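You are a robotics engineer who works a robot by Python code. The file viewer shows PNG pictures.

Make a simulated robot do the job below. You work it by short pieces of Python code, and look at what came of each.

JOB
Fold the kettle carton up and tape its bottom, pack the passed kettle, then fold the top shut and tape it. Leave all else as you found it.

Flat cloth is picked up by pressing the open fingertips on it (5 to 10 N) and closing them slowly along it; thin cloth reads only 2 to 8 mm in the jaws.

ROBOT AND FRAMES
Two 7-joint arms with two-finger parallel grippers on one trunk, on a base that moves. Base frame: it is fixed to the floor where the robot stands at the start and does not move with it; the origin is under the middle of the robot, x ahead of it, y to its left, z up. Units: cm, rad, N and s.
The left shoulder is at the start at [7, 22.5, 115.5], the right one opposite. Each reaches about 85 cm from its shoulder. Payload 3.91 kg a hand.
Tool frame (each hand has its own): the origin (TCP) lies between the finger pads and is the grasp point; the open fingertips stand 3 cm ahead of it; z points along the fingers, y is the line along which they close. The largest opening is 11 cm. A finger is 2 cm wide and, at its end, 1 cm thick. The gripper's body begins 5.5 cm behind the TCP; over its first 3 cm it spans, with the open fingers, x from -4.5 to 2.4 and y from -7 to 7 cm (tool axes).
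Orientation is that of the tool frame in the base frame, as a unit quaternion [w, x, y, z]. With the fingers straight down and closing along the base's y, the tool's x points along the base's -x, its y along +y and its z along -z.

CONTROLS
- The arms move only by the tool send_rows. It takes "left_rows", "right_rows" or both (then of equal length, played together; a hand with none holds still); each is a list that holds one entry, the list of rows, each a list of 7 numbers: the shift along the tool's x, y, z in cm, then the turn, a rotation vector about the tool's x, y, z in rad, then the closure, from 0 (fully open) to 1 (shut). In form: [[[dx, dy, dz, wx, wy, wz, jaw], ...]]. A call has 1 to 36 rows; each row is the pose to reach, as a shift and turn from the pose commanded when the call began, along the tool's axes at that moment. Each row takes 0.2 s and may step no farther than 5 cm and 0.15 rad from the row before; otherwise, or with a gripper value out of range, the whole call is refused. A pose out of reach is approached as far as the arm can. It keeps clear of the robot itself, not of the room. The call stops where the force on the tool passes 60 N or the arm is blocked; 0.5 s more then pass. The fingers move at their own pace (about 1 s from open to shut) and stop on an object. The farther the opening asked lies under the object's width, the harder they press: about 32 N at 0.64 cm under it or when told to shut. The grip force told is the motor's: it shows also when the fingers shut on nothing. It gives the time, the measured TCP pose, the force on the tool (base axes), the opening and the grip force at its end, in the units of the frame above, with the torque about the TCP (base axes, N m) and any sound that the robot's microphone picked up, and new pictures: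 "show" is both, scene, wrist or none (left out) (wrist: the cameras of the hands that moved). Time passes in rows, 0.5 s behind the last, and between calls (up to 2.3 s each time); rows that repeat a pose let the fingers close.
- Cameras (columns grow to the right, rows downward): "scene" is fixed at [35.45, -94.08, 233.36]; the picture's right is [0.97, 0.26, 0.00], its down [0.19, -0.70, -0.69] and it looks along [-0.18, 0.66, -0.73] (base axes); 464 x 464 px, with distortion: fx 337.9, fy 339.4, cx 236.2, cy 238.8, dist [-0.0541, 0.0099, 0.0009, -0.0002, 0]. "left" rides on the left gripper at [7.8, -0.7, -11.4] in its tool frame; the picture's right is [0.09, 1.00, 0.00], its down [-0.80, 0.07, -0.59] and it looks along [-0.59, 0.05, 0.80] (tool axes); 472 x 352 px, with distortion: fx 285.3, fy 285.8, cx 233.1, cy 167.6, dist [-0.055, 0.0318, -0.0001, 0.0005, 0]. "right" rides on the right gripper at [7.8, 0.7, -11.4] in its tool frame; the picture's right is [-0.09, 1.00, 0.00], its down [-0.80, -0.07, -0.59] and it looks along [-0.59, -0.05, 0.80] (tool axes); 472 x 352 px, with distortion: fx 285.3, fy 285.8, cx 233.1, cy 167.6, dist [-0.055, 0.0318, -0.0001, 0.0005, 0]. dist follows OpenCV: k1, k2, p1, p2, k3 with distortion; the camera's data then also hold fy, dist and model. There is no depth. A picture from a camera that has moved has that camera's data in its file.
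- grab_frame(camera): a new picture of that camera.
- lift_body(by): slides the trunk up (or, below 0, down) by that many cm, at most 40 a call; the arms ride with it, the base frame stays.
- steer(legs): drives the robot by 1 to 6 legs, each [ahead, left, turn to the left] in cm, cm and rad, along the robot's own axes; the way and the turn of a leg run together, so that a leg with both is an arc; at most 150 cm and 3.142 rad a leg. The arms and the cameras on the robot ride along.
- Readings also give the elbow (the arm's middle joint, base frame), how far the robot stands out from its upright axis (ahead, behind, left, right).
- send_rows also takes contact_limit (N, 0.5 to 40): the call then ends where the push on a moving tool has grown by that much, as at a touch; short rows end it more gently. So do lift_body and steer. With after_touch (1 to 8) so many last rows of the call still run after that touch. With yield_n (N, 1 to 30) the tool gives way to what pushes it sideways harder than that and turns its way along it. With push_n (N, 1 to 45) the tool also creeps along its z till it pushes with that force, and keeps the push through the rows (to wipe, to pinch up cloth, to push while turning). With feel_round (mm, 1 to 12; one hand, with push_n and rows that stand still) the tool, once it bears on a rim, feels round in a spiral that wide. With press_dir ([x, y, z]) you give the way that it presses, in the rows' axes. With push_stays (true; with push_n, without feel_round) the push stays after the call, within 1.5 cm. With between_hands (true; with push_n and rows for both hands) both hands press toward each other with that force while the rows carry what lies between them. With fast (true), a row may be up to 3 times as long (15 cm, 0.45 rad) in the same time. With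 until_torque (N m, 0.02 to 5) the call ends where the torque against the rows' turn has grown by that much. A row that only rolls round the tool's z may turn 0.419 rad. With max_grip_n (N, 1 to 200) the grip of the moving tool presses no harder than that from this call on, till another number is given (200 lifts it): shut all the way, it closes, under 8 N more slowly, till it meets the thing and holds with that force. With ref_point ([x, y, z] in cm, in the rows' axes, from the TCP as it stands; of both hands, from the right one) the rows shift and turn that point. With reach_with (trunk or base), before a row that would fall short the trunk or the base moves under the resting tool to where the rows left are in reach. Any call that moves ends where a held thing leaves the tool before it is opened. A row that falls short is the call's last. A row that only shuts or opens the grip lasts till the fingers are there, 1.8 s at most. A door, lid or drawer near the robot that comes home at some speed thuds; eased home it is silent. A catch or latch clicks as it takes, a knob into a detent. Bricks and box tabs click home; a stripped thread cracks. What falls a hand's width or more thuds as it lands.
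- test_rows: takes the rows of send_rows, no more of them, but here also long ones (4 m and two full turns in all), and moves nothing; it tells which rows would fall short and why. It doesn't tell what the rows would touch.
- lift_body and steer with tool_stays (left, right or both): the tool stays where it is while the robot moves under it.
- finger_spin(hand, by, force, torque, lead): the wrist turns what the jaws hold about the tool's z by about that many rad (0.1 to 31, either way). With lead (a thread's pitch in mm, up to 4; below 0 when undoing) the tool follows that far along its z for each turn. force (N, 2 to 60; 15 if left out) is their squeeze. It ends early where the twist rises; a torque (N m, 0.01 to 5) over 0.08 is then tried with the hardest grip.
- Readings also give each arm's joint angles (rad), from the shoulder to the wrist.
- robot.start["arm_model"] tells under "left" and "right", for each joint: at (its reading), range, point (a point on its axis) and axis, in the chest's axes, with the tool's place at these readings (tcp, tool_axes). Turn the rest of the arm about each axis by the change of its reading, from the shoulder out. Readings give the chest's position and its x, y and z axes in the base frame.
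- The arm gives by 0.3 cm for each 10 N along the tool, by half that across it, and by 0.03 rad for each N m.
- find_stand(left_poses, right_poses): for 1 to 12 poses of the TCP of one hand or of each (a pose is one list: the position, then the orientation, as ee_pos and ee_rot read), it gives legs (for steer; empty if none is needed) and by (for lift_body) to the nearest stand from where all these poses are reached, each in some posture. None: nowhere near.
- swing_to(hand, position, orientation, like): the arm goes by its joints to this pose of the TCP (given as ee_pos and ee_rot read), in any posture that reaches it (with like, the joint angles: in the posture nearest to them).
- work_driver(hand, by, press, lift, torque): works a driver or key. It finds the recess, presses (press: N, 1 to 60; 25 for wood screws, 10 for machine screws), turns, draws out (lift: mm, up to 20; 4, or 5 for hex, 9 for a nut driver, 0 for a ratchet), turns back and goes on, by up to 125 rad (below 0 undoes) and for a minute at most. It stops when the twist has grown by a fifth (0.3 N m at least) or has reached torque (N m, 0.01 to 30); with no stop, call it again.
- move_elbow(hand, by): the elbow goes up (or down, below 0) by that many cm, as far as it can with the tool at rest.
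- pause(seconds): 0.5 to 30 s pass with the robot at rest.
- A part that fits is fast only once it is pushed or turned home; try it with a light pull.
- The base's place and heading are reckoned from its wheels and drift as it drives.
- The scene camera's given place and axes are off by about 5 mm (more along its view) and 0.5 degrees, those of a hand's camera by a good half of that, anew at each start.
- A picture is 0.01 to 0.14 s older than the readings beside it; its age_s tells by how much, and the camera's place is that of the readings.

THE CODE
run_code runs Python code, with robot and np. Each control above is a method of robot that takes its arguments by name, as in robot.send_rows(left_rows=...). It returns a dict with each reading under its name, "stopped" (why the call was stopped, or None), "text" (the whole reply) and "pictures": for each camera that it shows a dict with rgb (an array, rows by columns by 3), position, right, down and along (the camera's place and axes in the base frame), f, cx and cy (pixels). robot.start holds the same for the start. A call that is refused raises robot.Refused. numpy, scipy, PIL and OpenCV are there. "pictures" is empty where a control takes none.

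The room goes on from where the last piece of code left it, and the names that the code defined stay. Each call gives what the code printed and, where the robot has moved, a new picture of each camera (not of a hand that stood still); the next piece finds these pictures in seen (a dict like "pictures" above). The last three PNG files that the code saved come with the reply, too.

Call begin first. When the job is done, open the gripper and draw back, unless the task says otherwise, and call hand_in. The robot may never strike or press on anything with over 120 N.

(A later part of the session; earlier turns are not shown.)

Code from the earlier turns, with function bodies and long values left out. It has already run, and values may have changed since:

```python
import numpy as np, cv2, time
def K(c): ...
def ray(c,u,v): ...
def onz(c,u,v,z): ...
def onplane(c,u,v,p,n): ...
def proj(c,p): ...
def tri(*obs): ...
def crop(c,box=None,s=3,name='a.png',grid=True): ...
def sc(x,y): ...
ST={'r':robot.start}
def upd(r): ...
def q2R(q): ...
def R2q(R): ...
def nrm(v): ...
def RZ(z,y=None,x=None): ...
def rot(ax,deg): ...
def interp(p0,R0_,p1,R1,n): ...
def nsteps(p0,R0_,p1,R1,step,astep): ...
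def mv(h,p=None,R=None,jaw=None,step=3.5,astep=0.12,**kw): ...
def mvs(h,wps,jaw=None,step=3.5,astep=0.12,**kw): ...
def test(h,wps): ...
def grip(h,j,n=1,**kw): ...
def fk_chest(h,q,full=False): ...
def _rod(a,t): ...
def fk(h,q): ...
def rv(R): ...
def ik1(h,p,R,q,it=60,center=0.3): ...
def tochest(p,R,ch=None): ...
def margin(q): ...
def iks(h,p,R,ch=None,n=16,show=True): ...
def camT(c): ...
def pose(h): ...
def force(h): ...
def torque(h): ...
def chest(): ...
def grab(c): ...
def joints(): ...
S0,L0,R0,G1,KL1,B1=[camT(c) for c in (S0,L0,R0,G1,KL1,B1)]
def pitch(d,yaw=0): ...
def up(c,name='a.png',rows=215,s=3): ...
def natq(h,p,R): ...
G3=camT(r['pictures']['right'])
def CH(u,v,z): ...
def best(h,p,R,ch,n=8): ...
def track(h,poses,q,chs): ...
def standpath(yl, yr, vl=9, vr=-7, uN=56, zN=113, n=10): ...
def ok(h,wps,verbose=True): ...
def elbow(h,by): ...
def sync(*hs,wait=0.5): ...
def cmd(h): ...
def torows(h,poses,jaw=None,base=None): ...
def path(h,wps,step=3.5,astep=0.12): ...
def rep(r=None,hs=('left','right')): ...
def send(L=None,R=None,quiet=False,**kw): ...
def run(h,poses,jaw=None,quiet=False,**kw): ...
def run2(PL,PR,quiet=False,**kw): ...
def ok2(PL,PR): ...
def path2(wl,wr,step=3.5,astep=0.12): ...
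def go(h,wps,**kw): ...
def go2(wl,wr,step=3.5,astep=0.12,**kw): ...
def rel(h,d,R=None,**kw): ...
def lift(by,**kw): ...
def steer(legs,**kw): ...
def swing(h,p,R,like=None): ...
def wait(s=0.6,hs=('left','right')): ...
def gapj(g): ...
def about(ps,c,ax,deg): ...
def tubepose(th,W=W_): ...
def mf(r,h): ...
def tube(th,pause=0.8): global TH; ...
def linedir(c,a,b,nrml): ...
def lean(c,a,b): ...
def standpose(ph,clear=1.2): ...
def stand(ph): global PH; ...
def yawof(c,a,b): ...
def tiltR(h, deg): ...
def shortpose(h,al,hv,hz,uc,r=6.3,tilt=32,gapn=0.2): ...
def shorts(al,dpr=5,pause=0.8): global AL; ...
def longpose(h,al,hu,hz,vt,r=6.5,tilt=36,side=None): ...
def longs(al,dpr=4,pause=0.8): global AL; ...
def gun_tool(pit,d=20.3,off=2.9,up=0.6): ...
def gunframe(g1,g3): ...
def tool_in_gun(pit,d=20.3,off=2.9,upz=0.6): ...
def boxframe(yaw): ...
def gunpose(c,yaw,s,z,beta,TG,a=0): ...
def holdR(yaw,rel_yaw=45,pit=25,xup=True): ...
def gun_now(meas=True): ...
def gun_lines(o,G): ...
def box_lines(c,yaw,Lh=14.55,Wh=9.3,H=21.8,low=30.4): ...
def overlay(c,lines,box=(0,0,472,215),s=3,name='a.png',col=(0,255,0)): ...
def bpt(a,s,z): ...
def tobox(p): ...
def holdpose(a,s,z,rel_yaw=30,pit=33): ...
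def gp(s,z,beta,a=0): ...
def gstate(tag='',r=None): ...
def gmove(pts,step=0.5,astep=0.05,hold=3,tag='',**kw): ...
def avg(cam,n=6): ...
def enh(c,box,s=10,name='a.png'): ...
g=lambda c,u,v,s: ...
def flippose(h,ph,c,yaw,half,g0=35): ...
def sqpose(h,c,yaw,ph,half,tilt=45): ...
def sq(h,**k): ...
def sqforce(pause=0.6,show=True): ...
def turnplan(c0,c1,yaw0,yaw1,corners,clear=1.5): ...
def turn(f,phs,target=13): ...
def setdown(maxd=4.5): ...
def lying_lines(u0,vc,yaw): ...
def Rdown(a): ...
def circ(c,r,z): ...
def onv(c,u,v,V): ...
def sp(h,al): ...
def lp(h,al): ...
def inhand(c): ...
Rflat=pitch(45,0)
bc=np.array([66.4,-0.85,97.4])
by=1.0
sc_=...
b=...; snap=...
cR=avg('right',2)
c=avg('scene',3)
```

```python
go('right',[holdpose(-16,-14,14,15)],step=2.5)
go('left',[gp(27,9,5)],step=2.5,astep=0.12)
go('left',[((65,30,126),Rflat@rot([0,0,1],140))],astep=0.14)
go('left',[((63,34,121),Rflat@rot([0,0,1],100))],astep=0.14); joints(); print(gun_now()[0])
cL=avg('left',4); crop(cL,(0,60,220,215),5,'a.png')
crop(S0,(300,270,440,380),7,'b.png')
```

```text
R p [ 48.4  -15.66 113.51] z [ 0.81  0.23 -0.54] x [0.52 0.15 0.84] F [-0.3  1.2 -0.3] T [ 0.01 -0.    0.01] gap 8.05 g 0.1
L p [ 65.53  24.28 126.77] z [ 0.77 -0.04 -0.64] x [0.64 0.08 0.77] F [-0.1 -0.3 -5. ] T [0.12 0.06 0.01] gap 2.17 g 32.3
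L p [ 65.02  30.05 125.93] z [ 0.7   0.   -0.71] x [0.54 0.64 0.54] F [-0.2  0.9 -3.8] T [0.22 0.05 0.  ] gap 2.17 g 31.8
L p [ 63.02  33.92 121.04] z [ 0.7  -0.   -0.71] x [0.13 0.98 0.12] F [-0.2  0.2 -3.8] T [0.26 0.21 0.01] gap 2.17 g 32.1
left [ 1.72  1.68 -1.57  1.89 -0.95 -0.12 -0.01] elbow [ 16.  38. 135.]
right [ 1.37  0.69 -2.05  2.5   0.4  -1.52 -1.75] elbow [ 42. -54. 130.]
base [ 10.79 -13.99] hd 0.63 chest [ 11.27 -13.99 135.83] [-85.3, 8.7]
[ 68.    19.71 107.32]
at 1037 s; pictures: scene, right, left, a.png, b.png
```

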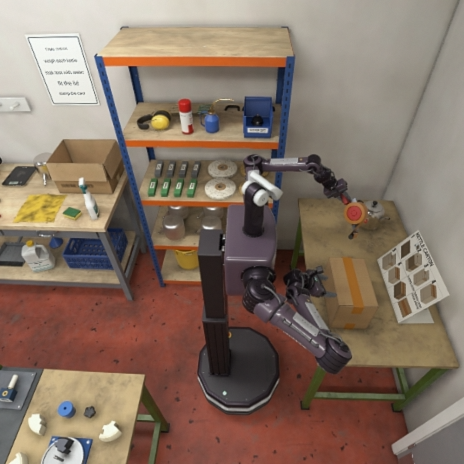

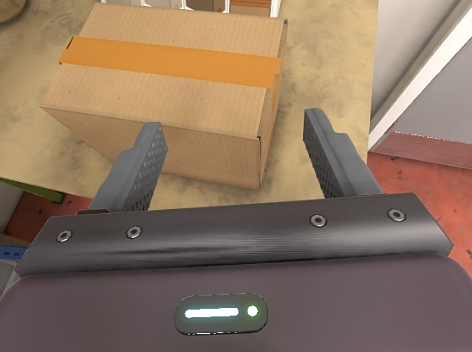

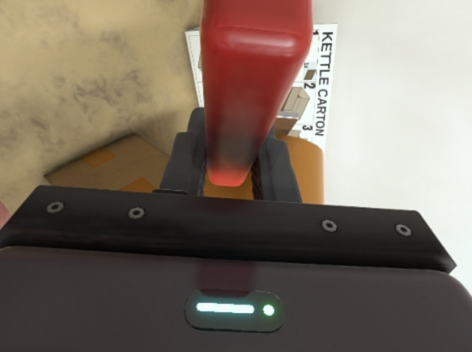

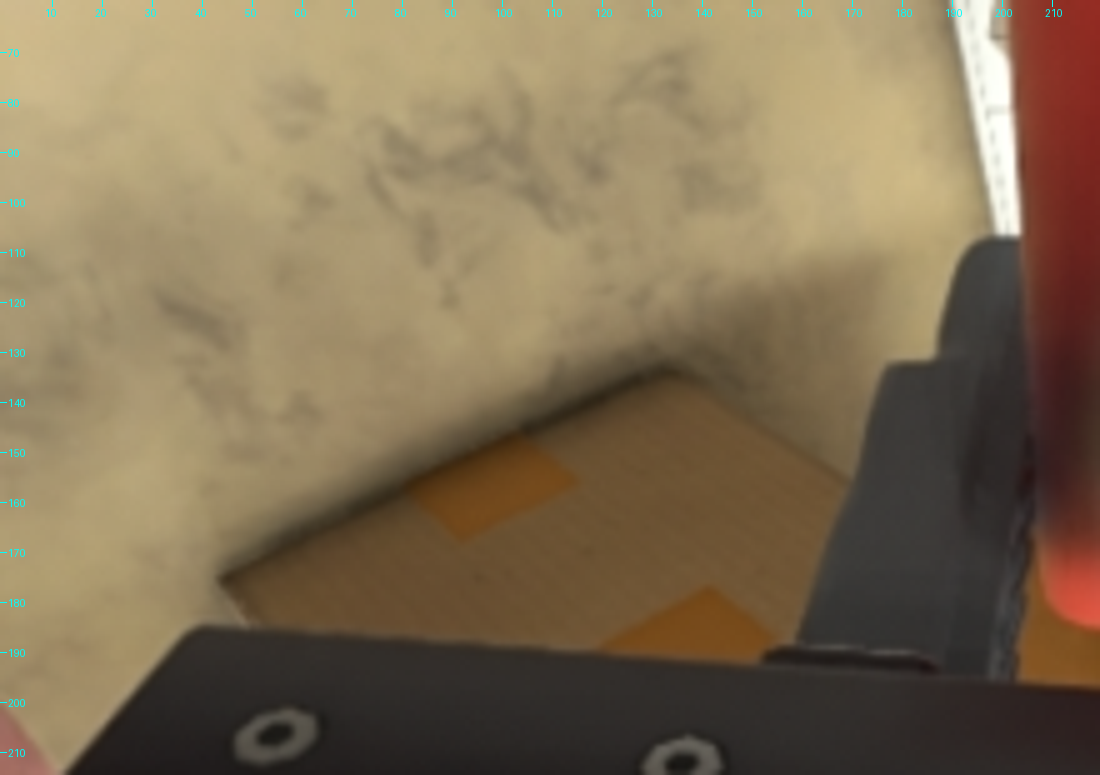

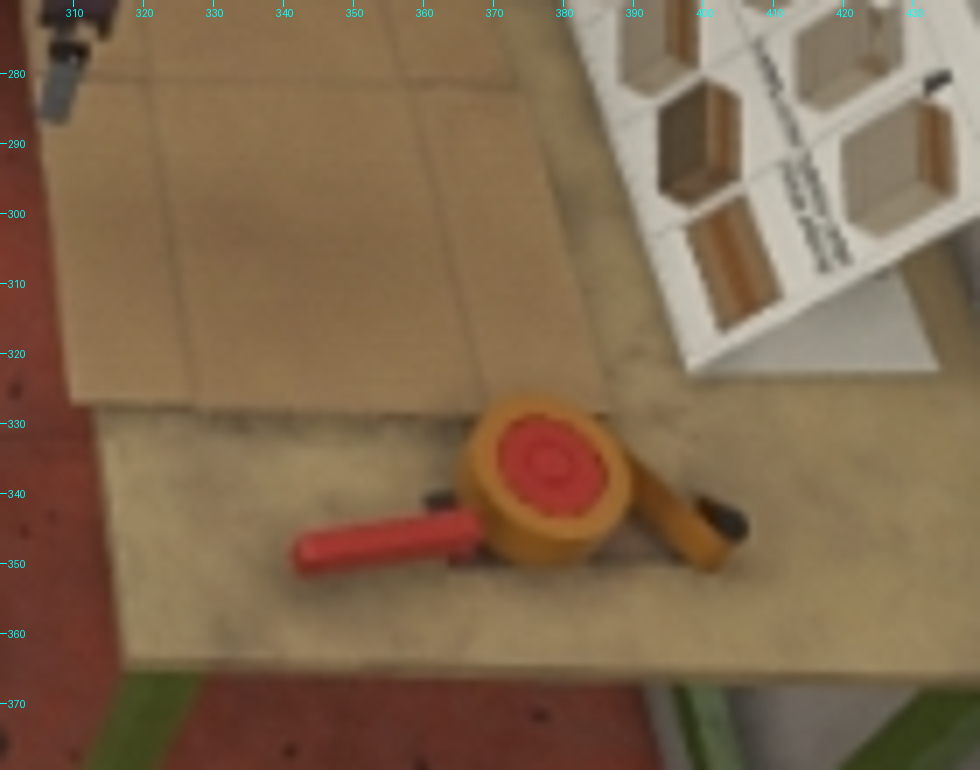

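```python
n=boxframe(by)[:,1]
for px in [(141.5,176.5),(115.5,156),(92.5,167.5),(103,146.5)]: print(px,tobox(onplane(cL,*px,bpt(0,14.5,0),n)))
S0=camT(S0)
kn=onz(S0,378.3,335.7,81.7); ro=onz(S0,403,344.3,81.1); h0=onz(S0,342.5,347.7,80.2); h1=onz(S0,367,344.3,80.2)
print('knob',kn,'roller',ro,'handle',h0,h1,'yaw handle',np.degrees(np.arctan2(*(h1-h0)[[1,0]])))
# in the gun model: knob at (10.4,-5.7), roller at 0; at yaw 0 the roller is (+10.4,-5.7) from the knob
d=ro-kn; print(np.hypot(*d[:2]),'yaw',np.degrees(np.arctan2(d[1],d[0])-np.arctan2(-5.7,10.4)))
go('left',[((63,32,121),Rflat@rot([0,0,1],50))],astep=0.14)
go('left',[((63,28,119),pitch(42,0))],astep=0.14); joints()
for k in ('G3','G4','G5'): crop(globals()[k],(0,0,472,230),2,{'G3':'a','G4':'b','G5':'c'}[k]+'.png')
```

```text
(141.5, 176.5) [ 2.73 14.5  -6.8 ]
(115.5, 156) [  2.74  14.5  -16.64]
(92.5, 167.5) [ -1.81  14.5  -16.75]
(103, 146.5) [  2.68  14.5  -22.23]
knob [ 80.73 -19.12  81.7 ] roller [ 92.07 -23.14  81.1 ] handle [ 62.34 -25.05  80.2 ] [ 74.69 -23.03  80.2 ] yaw handle 9.290665747505162
12.027767473317988 yaw 9.215715660976608
L p [ 63.01  31.9  121.  ] z [ 0.71 -0.01 -0.71] x [-0.45  0.77 -0.46] F [ 0.   0.5 -3.7] T [0.13 0.32 0.02] gap 2.17 g 32.5
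L p [ 63.04  27.98 119.22] z [ 0.67 -0.01 -0.74] x [-0.74  0.   -0.67] F [ 0.   0.  -4.8] T [-0.12  0.34  0.  ] gap 2.17 g 31.7
left [ 1.68  1.59 -1.55  2.   -1.   -0.21  1.9 ] elbow [ 19.  38. 136.]
right [ 1.39  0.67 -2.08  2.5   0.47 -1.52 -1.79] elbow [ 42. -54. 130.]
base [ 10.79 -13.99] hd 0.63 chest [ 11.32 -14.12 135.65] [-85.2, 8.8]
at 1040 s; pictures: scene, left, a.png, b.png, c.png
```

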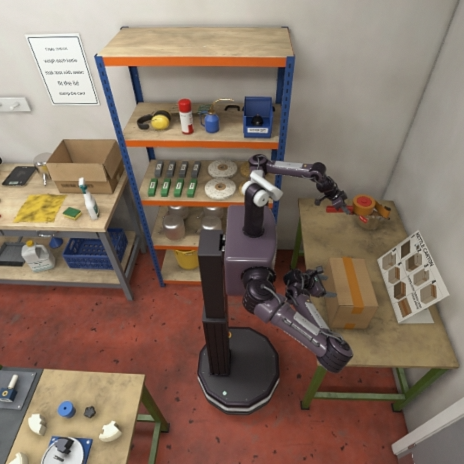

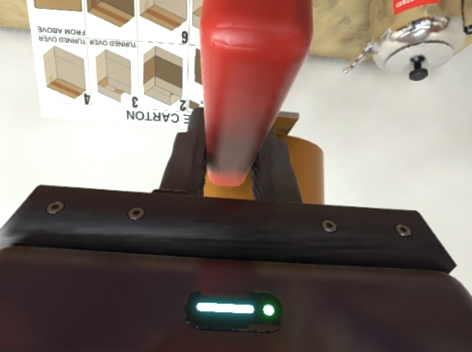

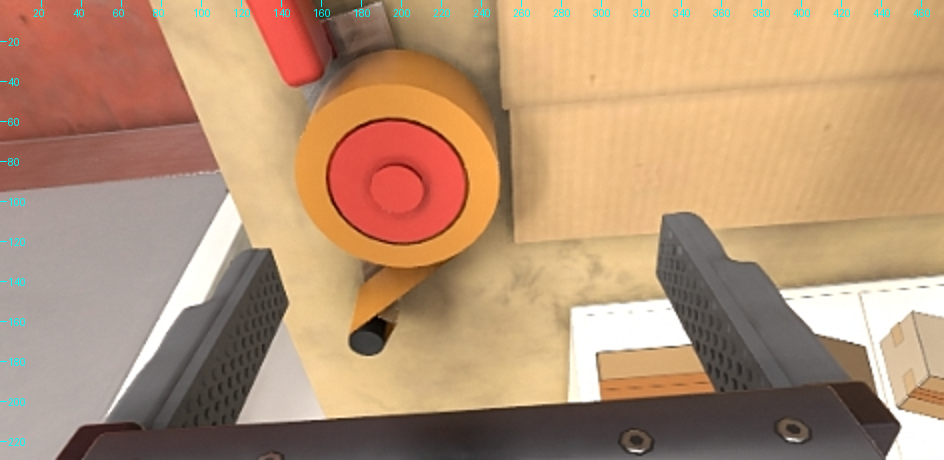

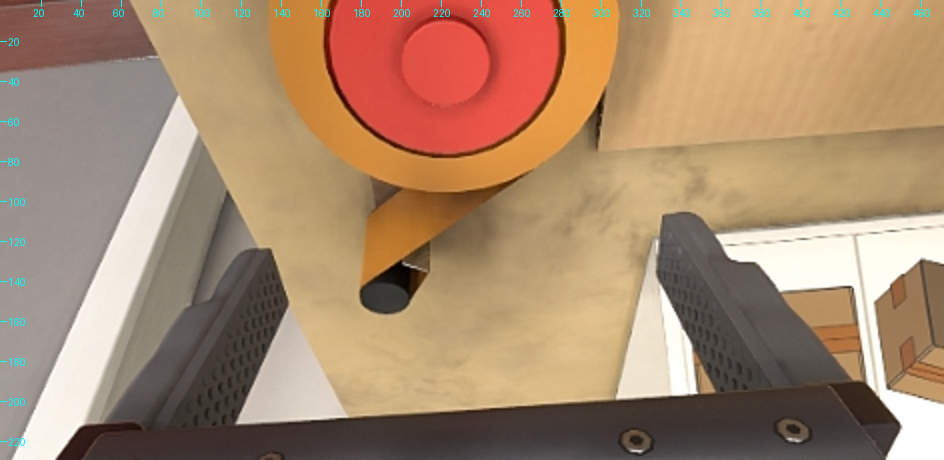

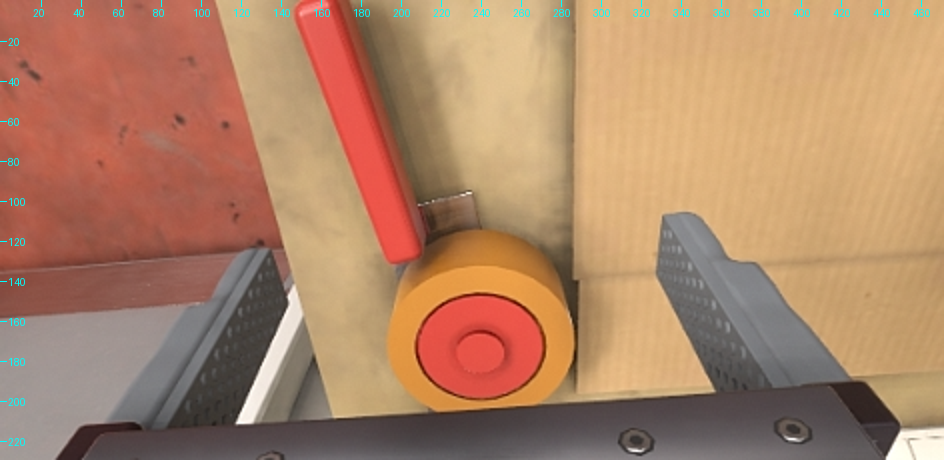

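```python
pT=np.array([70.6,-26.35,79.6]); RT=pitch(40,9.2); print(RT[:,2])
print('board corner (start frame)',onz(G3,284.5,154,75.9))
q=np.array(ST['r']['left_joint angles'])
for bu,bv,cz in [(11,-14,130),(11,-25,130),(11,-30,130),(11,-36,130),(16,-30,130),(16,-36,130),(16,-36,124)]:
    ch=CH(bu,bv,cz); print((bu,bv,cz),best('left',pT,RT,ch,n=12),'|',best('left',pT+[0,0,26],RT,ch,n=12)[:1])
```

```text
[ 0.63  0.1  -0.77]
board corner (start frame) [ 93.94 -12.13  75.9 ]
(11, -14, 130) [(0.01, [0.8, -0.4, -1.4, 0.4, -0.0, -0.9, 1.5], [37.0, -5.0, 112.0])] | [(0.24, [0.9, -0.2, -1.0, 1.3, -0.0, -1.6, 1.1], [41.0, 2.0, 112.0])]
(11, -25, 130) [(0.49, [0.8, 0.1, -1.5, 1.0, -0.3, -1.0, 1.8], [40.0, -2.0, 110.0]), (0.44, [0.6, 0.0, -1.2, 1.0, 0.2, -1.0, 1.1], [35.0, -3.0, 106.0])] | [(0.41, [0.7, 0.1, -0.9, 1.6, 0.3, -1.6, 0.8], [38.0, -1.0, 108.0])]
(11, -30, 130) [(0.52, [0.5, 0.1, -1.0, 1.1, 0.3, -1.0, 0.9], [33.0, -6.0, 104.0])] | [(0.42, [0.6, 0.2, -0.8, 1.7, 0.1, -1.6, 0.8], [36.0, -4.0, 107.0])]
(11, -36, 130) [(0.8, [0.8, 0.4, -1.4, 1.2, -0.2, -0.9, 1.7], [38.0, -4.0, 110.0]), (0.72, [0.5, 0.3, -1.0, 1.2, 0.1, -0.9, 1.1], [33.0, -6.0, 105.0])] | [(0.45, [0.5, 0.2, -0.5, 1.8, -0.2, -1.6, 0.9], [33.0, -8.0, 105.0])]
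(16, -30, 130) [(0.72, [0.6, 0.3, -1.4, 1.3, 0.0, -1.1, 1.5], [40.0, -0.0, 107.0]), (0.48, [0.3, 0.1, -0.9, 1.3, 0.6, -0.9, 0.5], [32.0, -7.0, 101.0])] | [(0.33, [0.5, 0.2, -0.7, 1.9, -0.5, -1.7, 1.3], [38.0, -3.0, 105.0])]
(16, -36, 130) [(0.82, [0.4, 0.4, -1.1, 1.4, 0.2, -1.0, 1.1], [35.0, -3.0, 105.0]), (0.55, [0.2, 0.1, -0.7, 1.4, 0.5, -0.9, 0.4], [29.0, -11.0, 101.0])] | [(0.38, [0.4, 0.3, -0.7, 2.0, 0.1, -1.6, 0.7], [36.0, -5.0, 105.0])]
(16, -36, 124) [(0.86, [0.6, 0.5, -1.2, 1.6, -0.1, -1.2, 1.5], [38.0, 0.0, 102.0]), (0.77, [0.3, 0.4, -0.9, 1.6, 0.3, -1.1, 0.8], [32.0, -4.0, 97.0])] | [(0.23, [0.5, 0.3, -0.6, 2.0, 0.2, -1.8, 0.6], [38.0, -7.0, 99.0])]
at 1040 s; pictures: none, as the robot has not moved
```

```python
go('right',[((50,-48,114),holdR(0,0,35))]); joints()
go('left',[((62,12,114),pitch(42,5))]); joints()
elbow('left',-22); sync('left')
steer([[3,-15,0]]); joints()
print(ok('left',[(pT+[0,0,28],RT),(pT+[0,0,4],RT),(pT,RT)]))
```

```text
TEST: right hand would fall short: row 1, 2, 3, 4 (row 1: joint 3, 4 at its end (1 is at the shoulder); short by 5.1 cm and 0.035 rad; the last pose is in reach with the trunk moved by 5.0 cm; with reach_with the robot looks for a place from which the rows are in reach)
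Traceback (most recent call last):
  File "code181", line 1, in <module>
    go('right',[((50,-48,114),holdR(0,0,35))]); joints()
    ~~^^^^^^^^^^^^^^^^^^^^^^^^^^^^^^^^^^^^^^^^
  File "code27", line 73, in go
    if not ok(h,wps): raise RuntimeError('not in reach')
                      ^^^^^^^^^^^^^^^^^^^^^^^^^^^^^^^^^^
RuntimeError: not in reach
at 1040 s; pictures: scene
```

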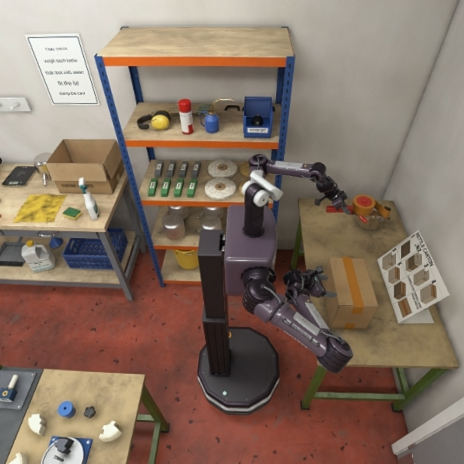

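```python
go('right',[((58,-22,114),holdR(0,12,36)),((60,-40,112),holdR(0,0,45)),((55,-52,110),holdR(0,-10,50))]); joints()
go('left',[((62,12,114),pitch(42,5))]); joints()
elbow('left',-22); sync('left'); joints()
```

```text
R p [ 54.66 -51.81 109.54] z [ 0.64 -0.12 -0.76] x [ 0.75 -0.13  0.65] F [ 1.  -0.5  0. ] T [-0.   -0.01 -0.01] gap 8.05 g 0.0
left [ 1.67  1.59 -1.55  1.99 -1.   -0.21  1.89] elbow [ 18.  38. 136.]
right [ 0.15  1.94 -0.58  2.33 -0.5  -0.5  -0.89] elbow [ 19. -65. 146.]
base [ 10.79 -13.99] hd 0.63 chest [ 11.3  -14.22 135.59] [-85.2, 8.8]
L p [ 61.91  12.17 113.91] z [ 0.66  0.06 -0.75] x [-0.74 -0.06 -0.67] F [-0.7  0.6 -4. ] T [-0.15  0.35  0.  ] gap 2.17 g 32.0
left [ 1.63  1.22 -1.66  2.2  -1.12 -0.63  2.49] elbow [ 30.  36. 136.]
right [ 0.14  1.94 -0.57  2.33 -0.49 -0.5  -0.89] elbow [ 19. -65. 146.]
base [ 10.79 -13.98] hd 0.63 chest [ 11.31 -14.28 135.58] [-85.2, 8.8]
left [ 0.68  1.03 -0.53  2.16 -1.46 -0.81  2.33] elbow [ 29.  34. 124.]
left [ 0.68  1.03 -0.53  2.17 -1.46 -0.81  2.33] elbow [ 29.  34. 124.]
right [ 0.13  1.95 -0.56  2.34 -0.49 -0.49 -0.88] elbow [ 19. -65. 145.]
base [ 10.79 -13.99] hd 0.63 chest [ 11.29 -14.32 135.48] [-85.2, 8.8]
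at 1051 s; pictures: scene, right, left
```

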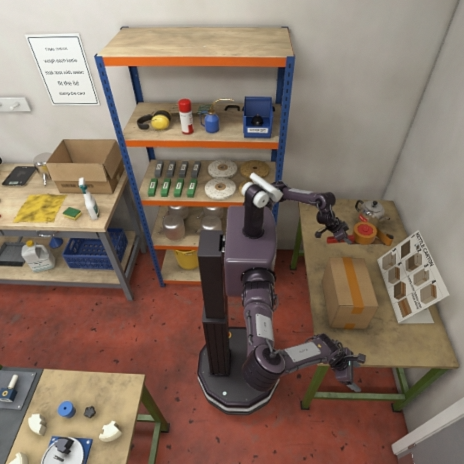

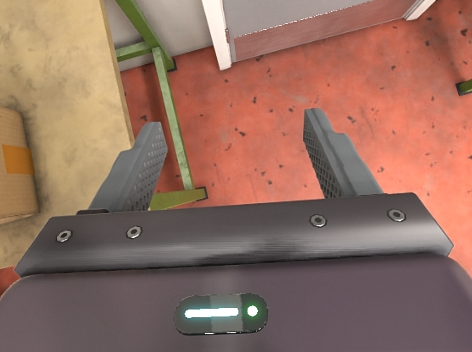

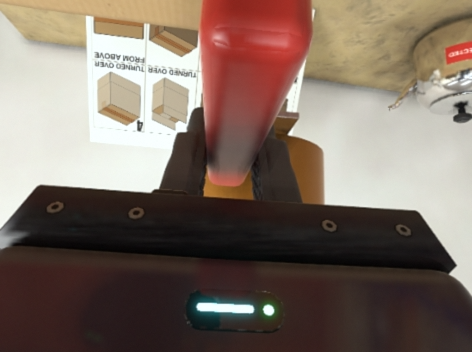

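```python
steer([[3,-15,0]]); joints()
print(ok('left',[(pT+[0,0,30],RT),(pT+[0,0,4],RT),(pT,RT)]))
```

```text
L p [ 65.31  -2.97 114.08] z [ 0.67  0.06 -0.74] x [-0.74 -0.06 -0.67] F [-0.5  0.4 -4.1] T [-0.13  0.33  0.  ] gap 2.17 g 32.2
R p [ 58.02 -67.22 109.48] z [ 0.63 -0.11 -0.77] x [ 0.75 -0.14  0.64] F [-0.2  0.3 -0.3] T [ 0.01 -0.01 -0.02] gap 8.05 g 0.1
left [ 0.68  1.03 -0.53  2.17 -1.47 -0.81  2.33] elbow [ 32.  19. 124.]
right [ 0.13  1.95 -0.56  2.34 -0.49 -0.49 -0.88] elbow [ 22. -80. 146.]
base [ 14.25 -29.56] hd 0.46 chest [ 14.63 -29.32 135.44] [-84.9, 9.1]
True
at 1054 s; pictures: scene, right, left
```

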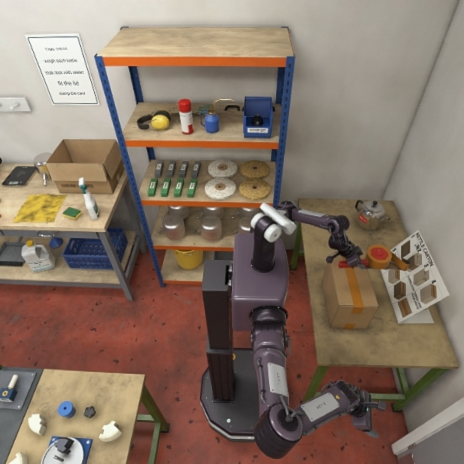

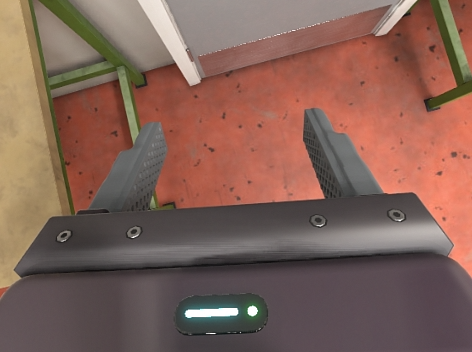

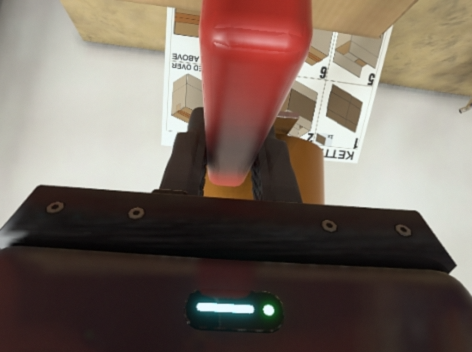

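```python
go('left',[(pT+[0,0,31],RT)],step=2.5); joints()
go('left',[(pT+[0,0,14],RT)],step=2,contact_limit=4); joints()
c=avg('scene',3); crop(c,(300,270,440,380),7,'a.png')
cL=avg('left',3); overlay(cL,box_lines(bc,by,H=21.5,low=21.5),(0,0,472,215),2,'b.png')
```

```text
L p [ 70.85 -26.38 110.5 ] z [ 0.64  0.09 -0.77] x [-0.76 -0.12 -0.64] F [-0.4 -0.2 -3.7] T [-0.18  0.36  0.  ] gap 2.17 g 32.0
left [ 1.47  0.29 -1.56  1.62 -1.46 -0.79  3.  ] elbow [ 50.   0. 133.]
right [ 0.12  1.94 -0.57  2.33 -0.47 -0.51 -0.9 ] elbow [ 22. -80. 146.]
base [ 14.25 -29.55] hd 0.46 chest [ 14.58 -29.54 136.17] [-84.9, 9.1]
L p [ 70.93 -26.17  93.59] z [ 0.63  0.1  -0.77] x [-0.76 -0.12 -0.64] F [-0.9  0.1 -4. ] T [-0.13  0.31  0.  ] gap 2.17 g 32.0
left [ 1.17  0.28 -1.73  1.41 -0.86 -0.97  2.57] elbow [ 47.   0. 124.]
right [ 0.12  1.94 -0.57  2.33 -0.47 -0.51 -0.9 ] elbow [ 22. -80. 146.]
base [ 14.25 -29.55] hd 0.46 chest [ 14.59 -29.57 136.17] [-85.7, 8.3]
at 1064 s; pictures: scene, left, a.png, b.png
```

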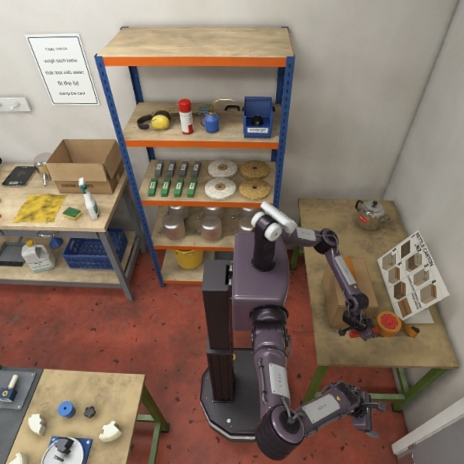

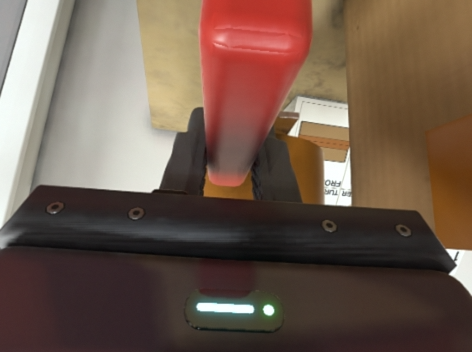

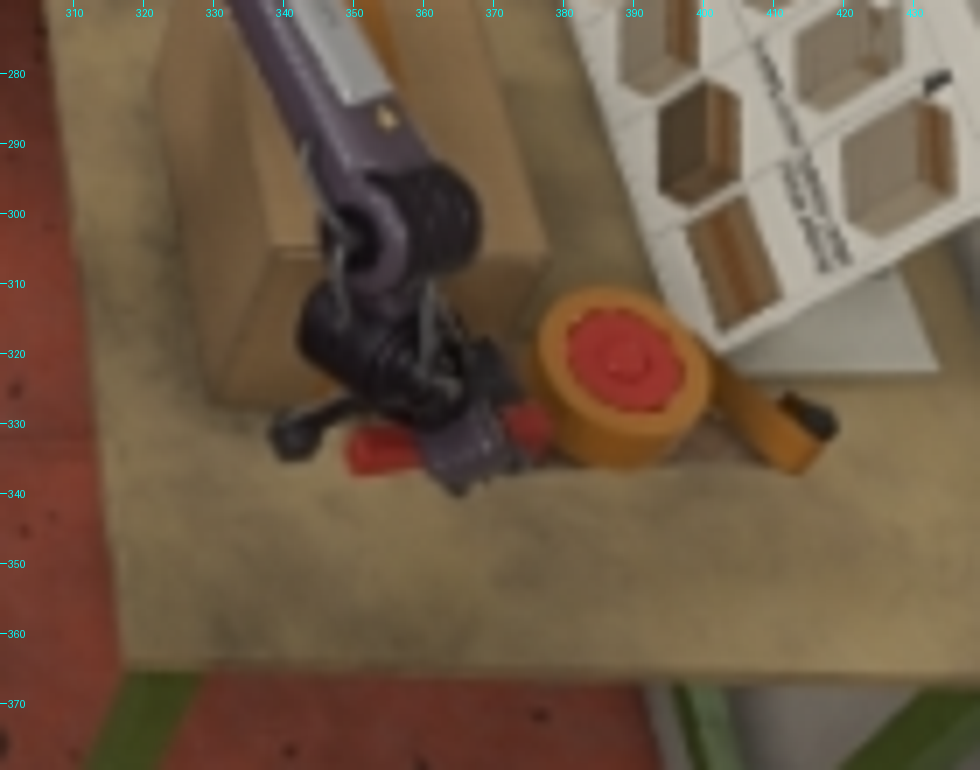

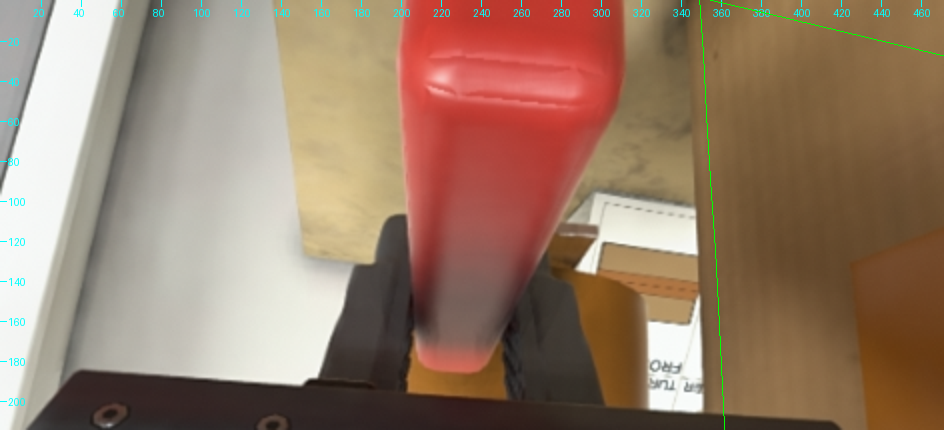

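```python
k2=onz(c,389.2,321.3,95.7); r2=onz(c,415.5,330,95.1); print(k2,r2,'diff',kn-k2,ro-r2)
print('board corner now',onz(cL,296,95.5,75.9))
dd=((kn-k2)+(ro-r2))/2; dd[2]=0
p_now=pose('left')[0]; pT2=np.array([p_now[0]+dd[0],p_now[1]+dd[1],79.6]); print(pT2)
assert np.linalg.norm(pT2-pT)<2.5
r=go('left',[(pT2+[0,0,1.8],RT)],step=1.0,contact_limit=3); joints()
c=avg('scene',3); crop(c,(300,270,440,380),7,'a.png')
```

```text
[ 81.42 -19.19  95.7 ] [ 92.73 -23.07  95.1 ] diff [ -0.69   0.07 -14.  ] [ -0.66  -0.07 -14.  ]
board corner now [ 94.13 -11.98  75.9 ]
[ 70.25 -26.17  79.6 ]
L p [ 70.4  -26.25  81.35] z [ 0.63  0.1  -0.77] x [-0.76 -0.12 -0.64] F [-0.3 -0.3 -3.7] T [-0.15  0.37 -0.01] gap 2.17 g 32.1
left [ 1.03  0.12 -1.98  1.05 -0.46 -0.83  2.44] elbow [ 46.  -5. 120.]
right [ 0.11  1.93 -0.57  2.33 -0.47 -0.52 -0.91] elbow [ 22. -80. 146.]
base [ 14.25 -29.55] hd 0.46 chest [ 14.64 -29.58 136.3 ] [-85.7, 8.3]
at 1069 s; pictures: scene, left, a.png
```

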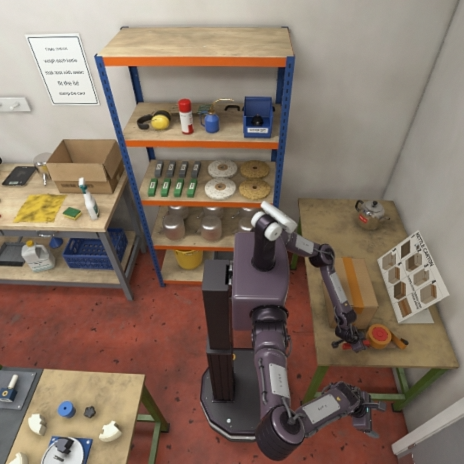

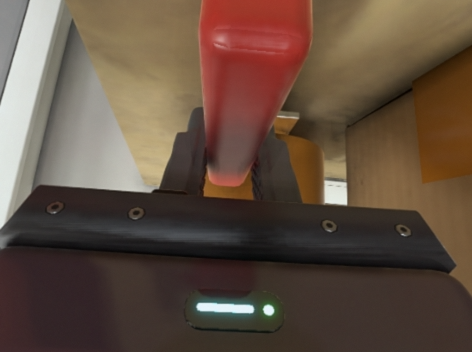

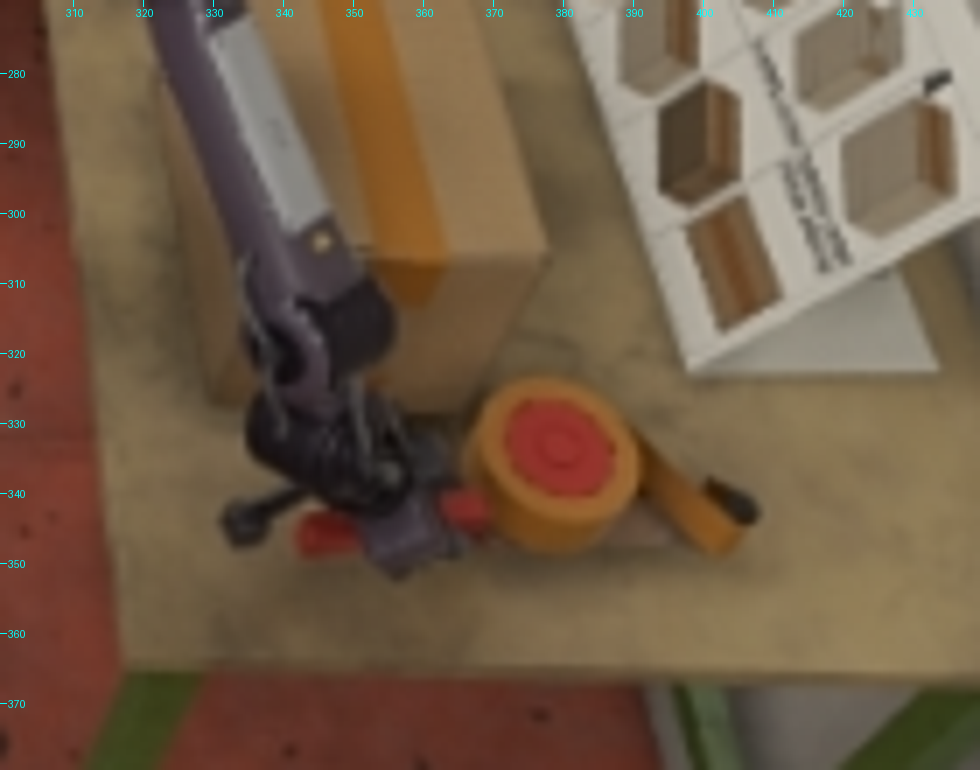

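```python
r=go('left',[(pT2+[0,-0.1,-0.6],RT)],step=0.15,contact_limit=3.5)
r=wait(0.8,('left',)); f=mf(r,'left'); print(f)
for i in range(3):
    if f[2]>-1.5: break
    rel('left',(0,0,-0.1),step=0.1,quiet=True); r=wait(0.8,('left',)); f=mf(r,'left')
```

```text
STOPPED: stopped in row 15 (left hand): the force on the tool changed by as much as was asked; the commanded pose now lies on the row's line, as far along as the tool got
L p [ 70.32 -26.29  79.59] z [ 0.63  0.1  -0.77] x [-0.76 -0.12 -0.64] F [ 0.2 -0.2 -2.5] T [-0.07  0.3   0.03] gap 2.17 g 32.4
L p [ 70.35 -26.19  79.64] z [ 0.63  0.1  -0.77] x [-0.76 -0.12 -0.64] F [ 0.1 -0.1 -3.2] T [-0.05  0.32  0.03] gap 2.17 g 32.3
  extra {'left_mean force': [-0.75, 0.15, -3.02], 'right_mean force': [-0.38, -0.19, -0.21]}
[-0.7   0.31 -3.02]
L p [ 70.36 -26.2   79.63] z [ 0.64  0.1  -0.77] x [-0.76 -0.12 -0.64] F [ 1.  -0.3 -1. ] T [-0.02  0.22  0.  ] gap 2.17 g 32.3
  extra {'left_mean force': [0.33, -0.31, -0.29], 'right_mean force': [0.06, 0.28, 0.0]}
at 1075 s; pictures: scene, left
```

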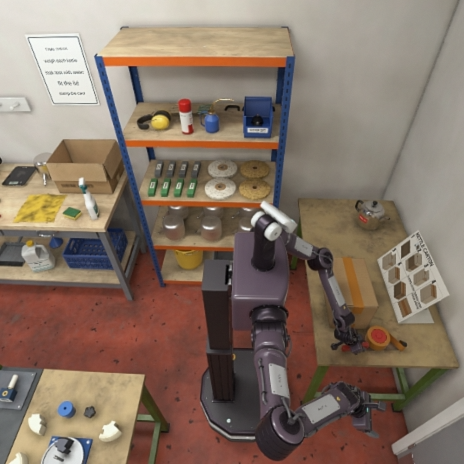

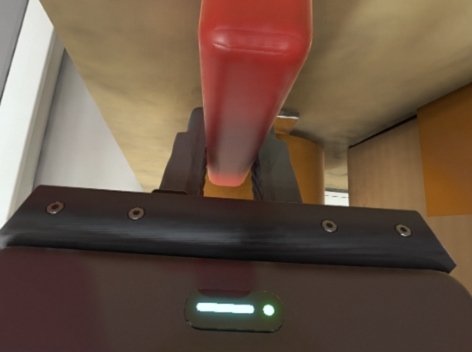

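```python
grip('left',gapj(2.9),3); grip('left',gapj(4.8),2)
p,R=cmd('left')
go('left',[(p-6*R[:,2],R)],step=1.0,contact_limit=3)
go('left',[(p-9*R[:,2]+[0,-1,3],R),(p-9*R[:,2]+[0,-1,24],R)],step=2.0); joints()
grip('left',0,3)
c=avg('scene',4); crop(c,(300,270,440,380),7,'a.png')
k2=onz(c,378.3,335.7,81.7)
```

```text
L p [ 70.31 -26.19  79.64] z [ 0.63  0.1  -0.77] x [-0.76 -0.12 -0.64] F [-0.6  0.2  0.6] T [ 0.    0.02 -0.01] gap 2.9 g 0.0
  extra {'left_mean force': [0.07, -0.08, -0.58], 'right_mean force': [0.06, -0.14, -0.05]}
L p [ 70.3  -26.2   79.64] z [ 0.63  0.1  -0.77] x [-0.76 -0.12 -0.64] F [ 0.1 -0.3  0.5] T [-0.02 -0.03  0.01] gap 4.78 g 0.0
  extra {'left_mean force': [0.01, 0.08, 0.17], 'right_mean force': [-0.27, 0.1, 0.16]}
L p [ 66.79 -26.64  83.88] z [ 0.63  0.1  -0.77] x [-0.76 -0.12 -0.64] F [-0.4  0.2  0.6] T [-0.01  0.    0.  ] gap 4.78 g 0.0
L p [ 64.54 -28.1  110.25] z [ 0.63  0.1  -0.77] x [-0.76 -0.12 -0.64] F [0.  0.  0.5] T [ 0.01 -0.01  0.02] gap 4.78 g 0.1
left [ 0.41  0.   -0.57  1.87 -1.14 -1.82  1.8 ] elbow [ 34.  -7. 110.]
right [ 0.11  1.93 -0.56  2.33 -0.47 -0.52 -0.91] elbow [ 22. -80. 146.]
base [ 14.25 -29.55] hd 0.46 chest [ 14.53 -29.59 136.37] [-85.9, 8.1]
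L p [ 64.58 -28.14 110.28] z [ 0.63  0.1  -0.77] x [-0.76 -0.12 -0.64] F [-0.1 -0.1  0.2] T [ 0.    0.   -0.01] gap 11.02 g 0.0
  extra {'left_mean force': [0.03, 0.12, 0.06], 'right_mean force': [0.08, -0.02, 0.04]}
at 1087 s; pictures: scene, left, a.png
```

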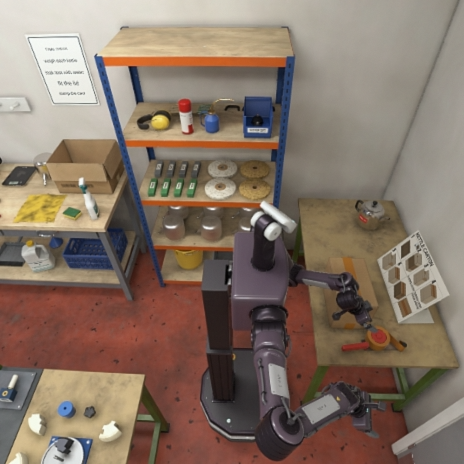

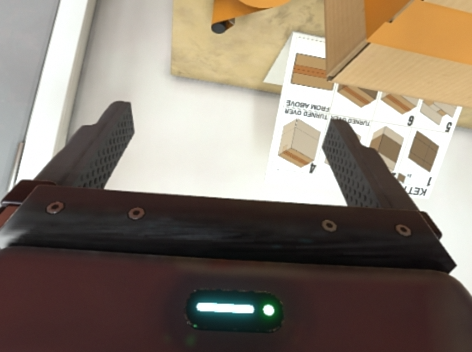

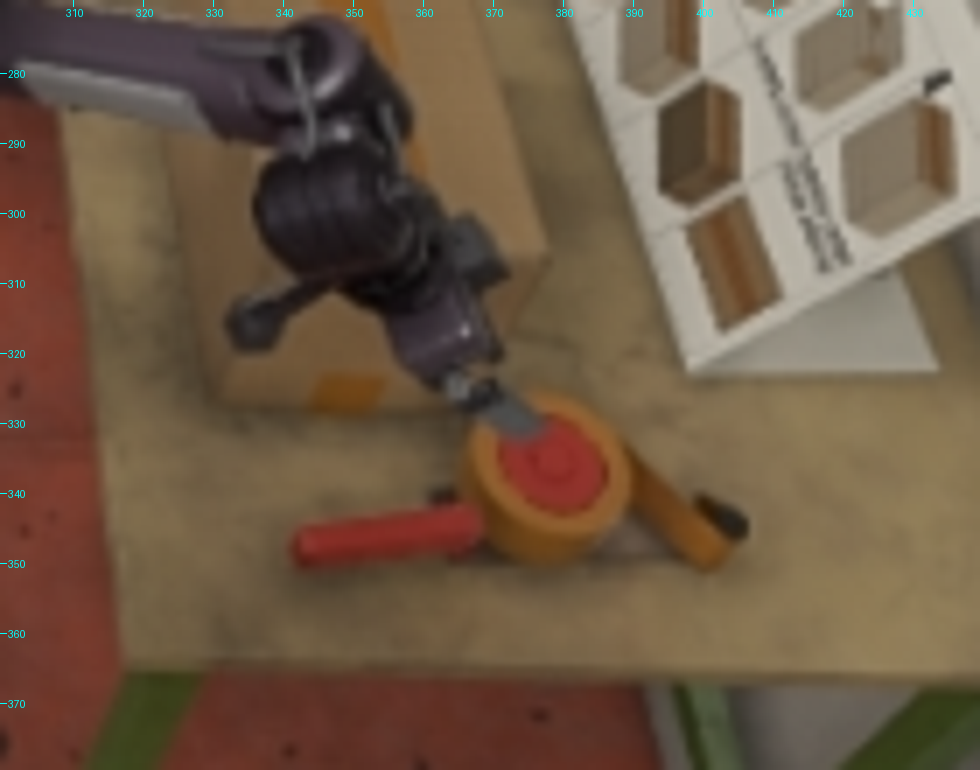

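```python
go('left',[((62,-2,116),pitch(15,0))]); joints()
I1=avg('left',4); crop(I1,(60,0,420,200),3,'a.png')
go('left',[((64,20,113),rot([0,0,1],-45)@pitch(25,0)),((65,25,106),tiltR('left',35))]); joints()
I2=avg('left',4); crop(I2,(100,0,380,200),4,'b.png')
```

```text
TEST: left hand would fall short: row 2, 3 (row 2: the arm would meet the robot's body; short by 4.1 cm and 0.07 rad; another posture of the arm reaches the last pose; with reach_with the robot looks for a place from which the rows are in reach)
Traceback (most recent call last):
  File "code188", line 1, in <module>
    go('left',[((62,-2,116),pitch(15,0))]); joints()
    ~~^^^^^^^^^^^^^^^^^^^^^^^^^^^^^^^^^^^^
  File "code27", line 73, in go
    if not ok(h,wps): raise RuntimeError('not in reach')
                      ^^^^^^^^^^^^^^^^^^^^^^^^^^^^^^^^^^
RuntimeError: not in reach
at 1087 s; pictures: scene
```

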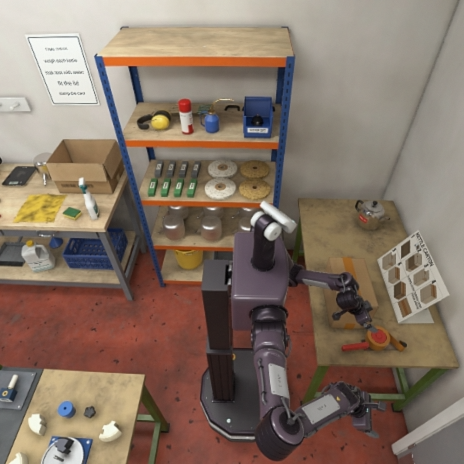

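```python
go('left',[((66,-10,113),pitch(40,5))]); joints()
elbow('left',22); sync('left')
go('left',[((63,-2,116),pitch(15,0))]); joints()
I1=avg('left',4); crop(I1,(60,0,420,200),3,'a.png')
go('left',[((64,20,113),rot([0,0,1],-45)@pitch(25,0)),((65,25,106),tiltR('left',35))]); joints()
I2=avg('left',4); crop(I2,(100,0,380,200),4,'b.png')
```

```text
L p [ 65.79 -10.08 112.69] z [ 0.64  0.06 -0.77] x [-0.76 -0.07 -0.64] F [ 0.5 -0.2  0.7] T [ 0.03 -0.01  0.  ] gap 11.02 g 0.0
left [ 0.18 -0.1   0.13  2.13 -1.19 -1.64  1.09] elbow [ 28.  -9. 108.]
right [ 0.11  1.93 -0.57  2.33 -0.47 -0.52 -0.91] elbow [ 22. -80. 146.]
base [ 14.25 -29.55] hd 0.46 chest [ 14.43 -29.45 136.33] [-85.9, 8.1]
left [ 0.27  0.42 -0.58  2.15  1.01 -1.62 -0.25] elbow [ 30.   4. 110.]
TEST: left hand would fall short: row 1, 2 (row 1: the arm would meet the robot's body; short by 2.3 cm and 0.105 rad; another posture of the arm reaches the last pose; with reach_with the robot looks for a place from which the rows are in reach)
Traceback (most recent call last):
  File "code189", line 3, in <module>
    go('left',[((63,-2,116),pitch(15,0))]); joints()
    ~~^^^^^^^^^^^^^^^^^^^^^^^^^^^^^^^^^^^^
  File "code27", line 73, in go
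    if not ok(h,wps): raise RuntimeError('not in reach')
                      ^^^^^^^^^^^^^^^^^^^^^^^^^^^^^^^^^^
RuntimeError: not in reach
at 1092 s; pictures: scene, left
```

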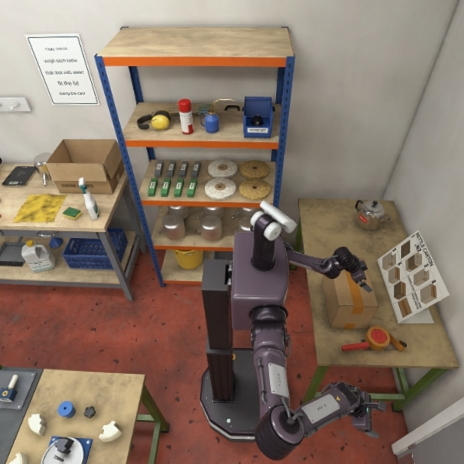

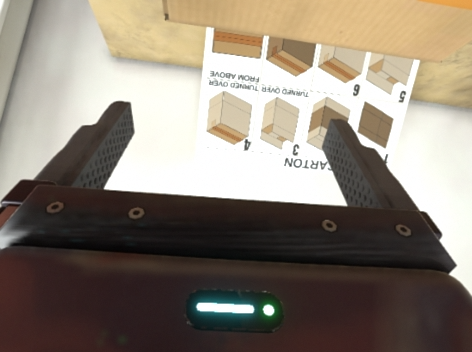

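```python
steer([[-16,10,0]]); joints()
I1=avg('left',4); crop(I1,(80,0,400,200),3,'a.png')
wp=[((56,22,108),pitch(45,-25)),((58,30,106),pitch(45,-55))]
if ok('left',wp):
    go('left',wp); joints(); I2=avg('left',4); crop(I2,(80,0,400,200),3,'b.png')
```

```text
L p [ 49.87  -0.3  112.79] z [ 0.64  0.06 -0.77] x [-0.76 -0.07 -0.64] F [ 0.5 -0.1  0. ] T [-0.01  0.01  0.04] gap 11.02 g 0.0
R p [ 41.85 -57.28 109.61] z [ 0.64 -0.12 -0.76] x [ 0.75 -0.14  0.65] F [ 0.6  0.6 -0.8] T [ 0.01 -0.01  0.  ] gap 8.05 g 0.1
left [ 0.27  0.42 -0.58  2.15  1.   -1.62 -0.25] elbow [ 14.  15. 110.]
right [ 0.11  1.93 -0.57  2.33 -0.47 -0.51 -0.91] elbow [  6. -70. 146.]
base [ -2.38 -19.24] hd 0.51 chest [ -1.5  -19.51 136.29] [-85.8, 8.2]
TEST: left hand would fall short: row 1, 2, 3, 4, 5 (row 1: the arm would meet the robot's body; short by 0.5 cm and 0.017 rad; another posture of the arm reaches the last pose; with reach_with the robot looks for a place from which the rows are in reach)
at 1094 s; pictures: scene, right, left, a.png
```

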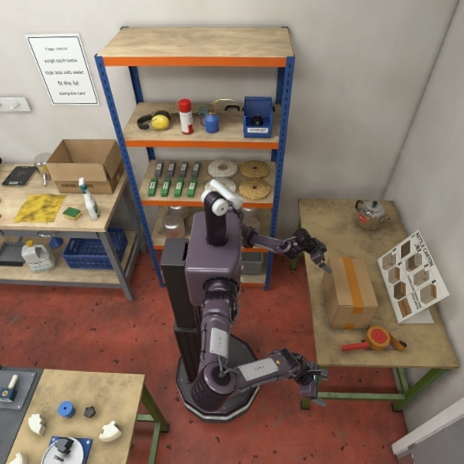

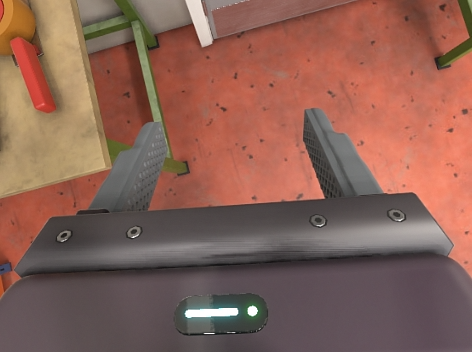

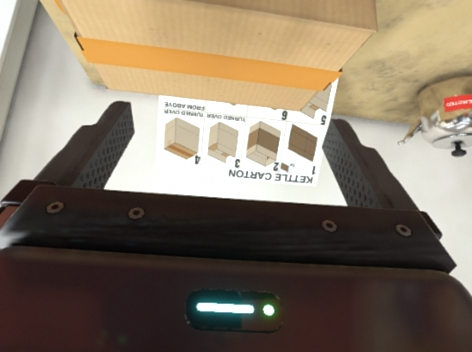

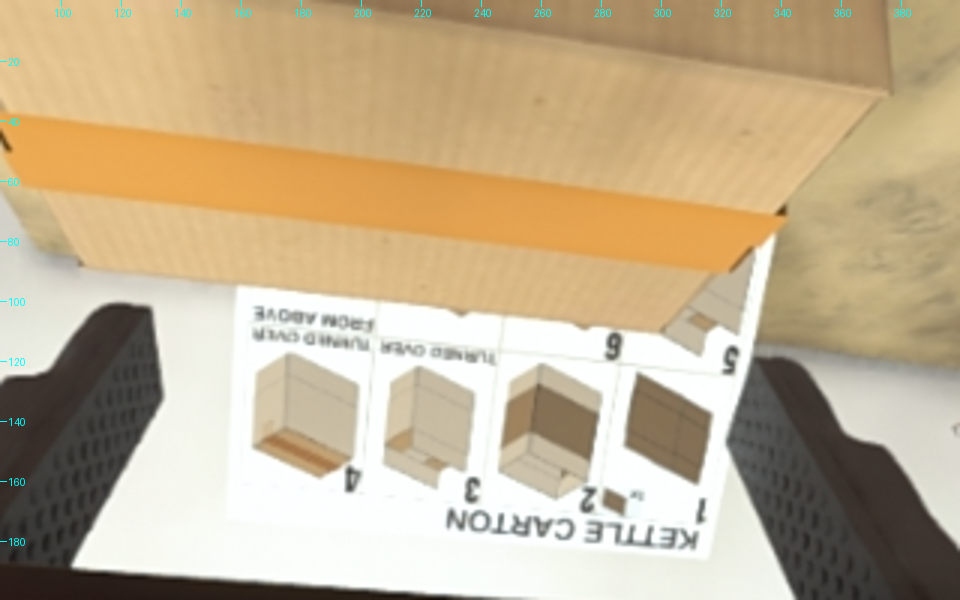

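```python
p,R=cmd('left'); found=None
for wp in ([((52,20,110),R),((56,32,106),pitch(50,-55))],
           [((56,6,110),pitch(55,5)),((56,24,106),pitch(55,-20)),((58,32,105),pitch(50,-55))],
           [((54,10,108),pitch(60,5)),((56,28,106),pitch(60,-25)),((56,30,104),pitch(55,-45))]):
    if ok('left',wp): found=wp; break
if found:
    go('left',found); joints(); I2=avg('left',4); crop(I2,(80,0,400,200),3,'b.png')
```

```text
TEST: left hand would fall short: row 4 (row 4: the arm would meet the robot's body; short by 3.4 cm and 0.279 rad; another posture of the arm reaches the last pose; with reach_with the robot looks for a place from which the rows are in reach)
L p [ 57.95  32.17 104.8 ] z [ 0.44 -0.63 -0.64] x [-0.37  0.52 -0.77] F [-0.3 -0.3  0. ] T [0.   0.01 0.01] gap 11.02 g 0.1
left [ 1.35  0.85 -1.83  0.35 -0.91  1.19  0.44] elbow [ 25.  25. 131.]
right [ 0.11  1.93 -0.57  2.33 -0.47 -0.52 -0.91] elbow [  6. -70. 146.]
base [ -2.38 -19.24] hd 0.51 chest [ -1.42 -19.34 136.35] [-85.8, 8.2]
at 1101 s; pictures: scene, left, b.png
```

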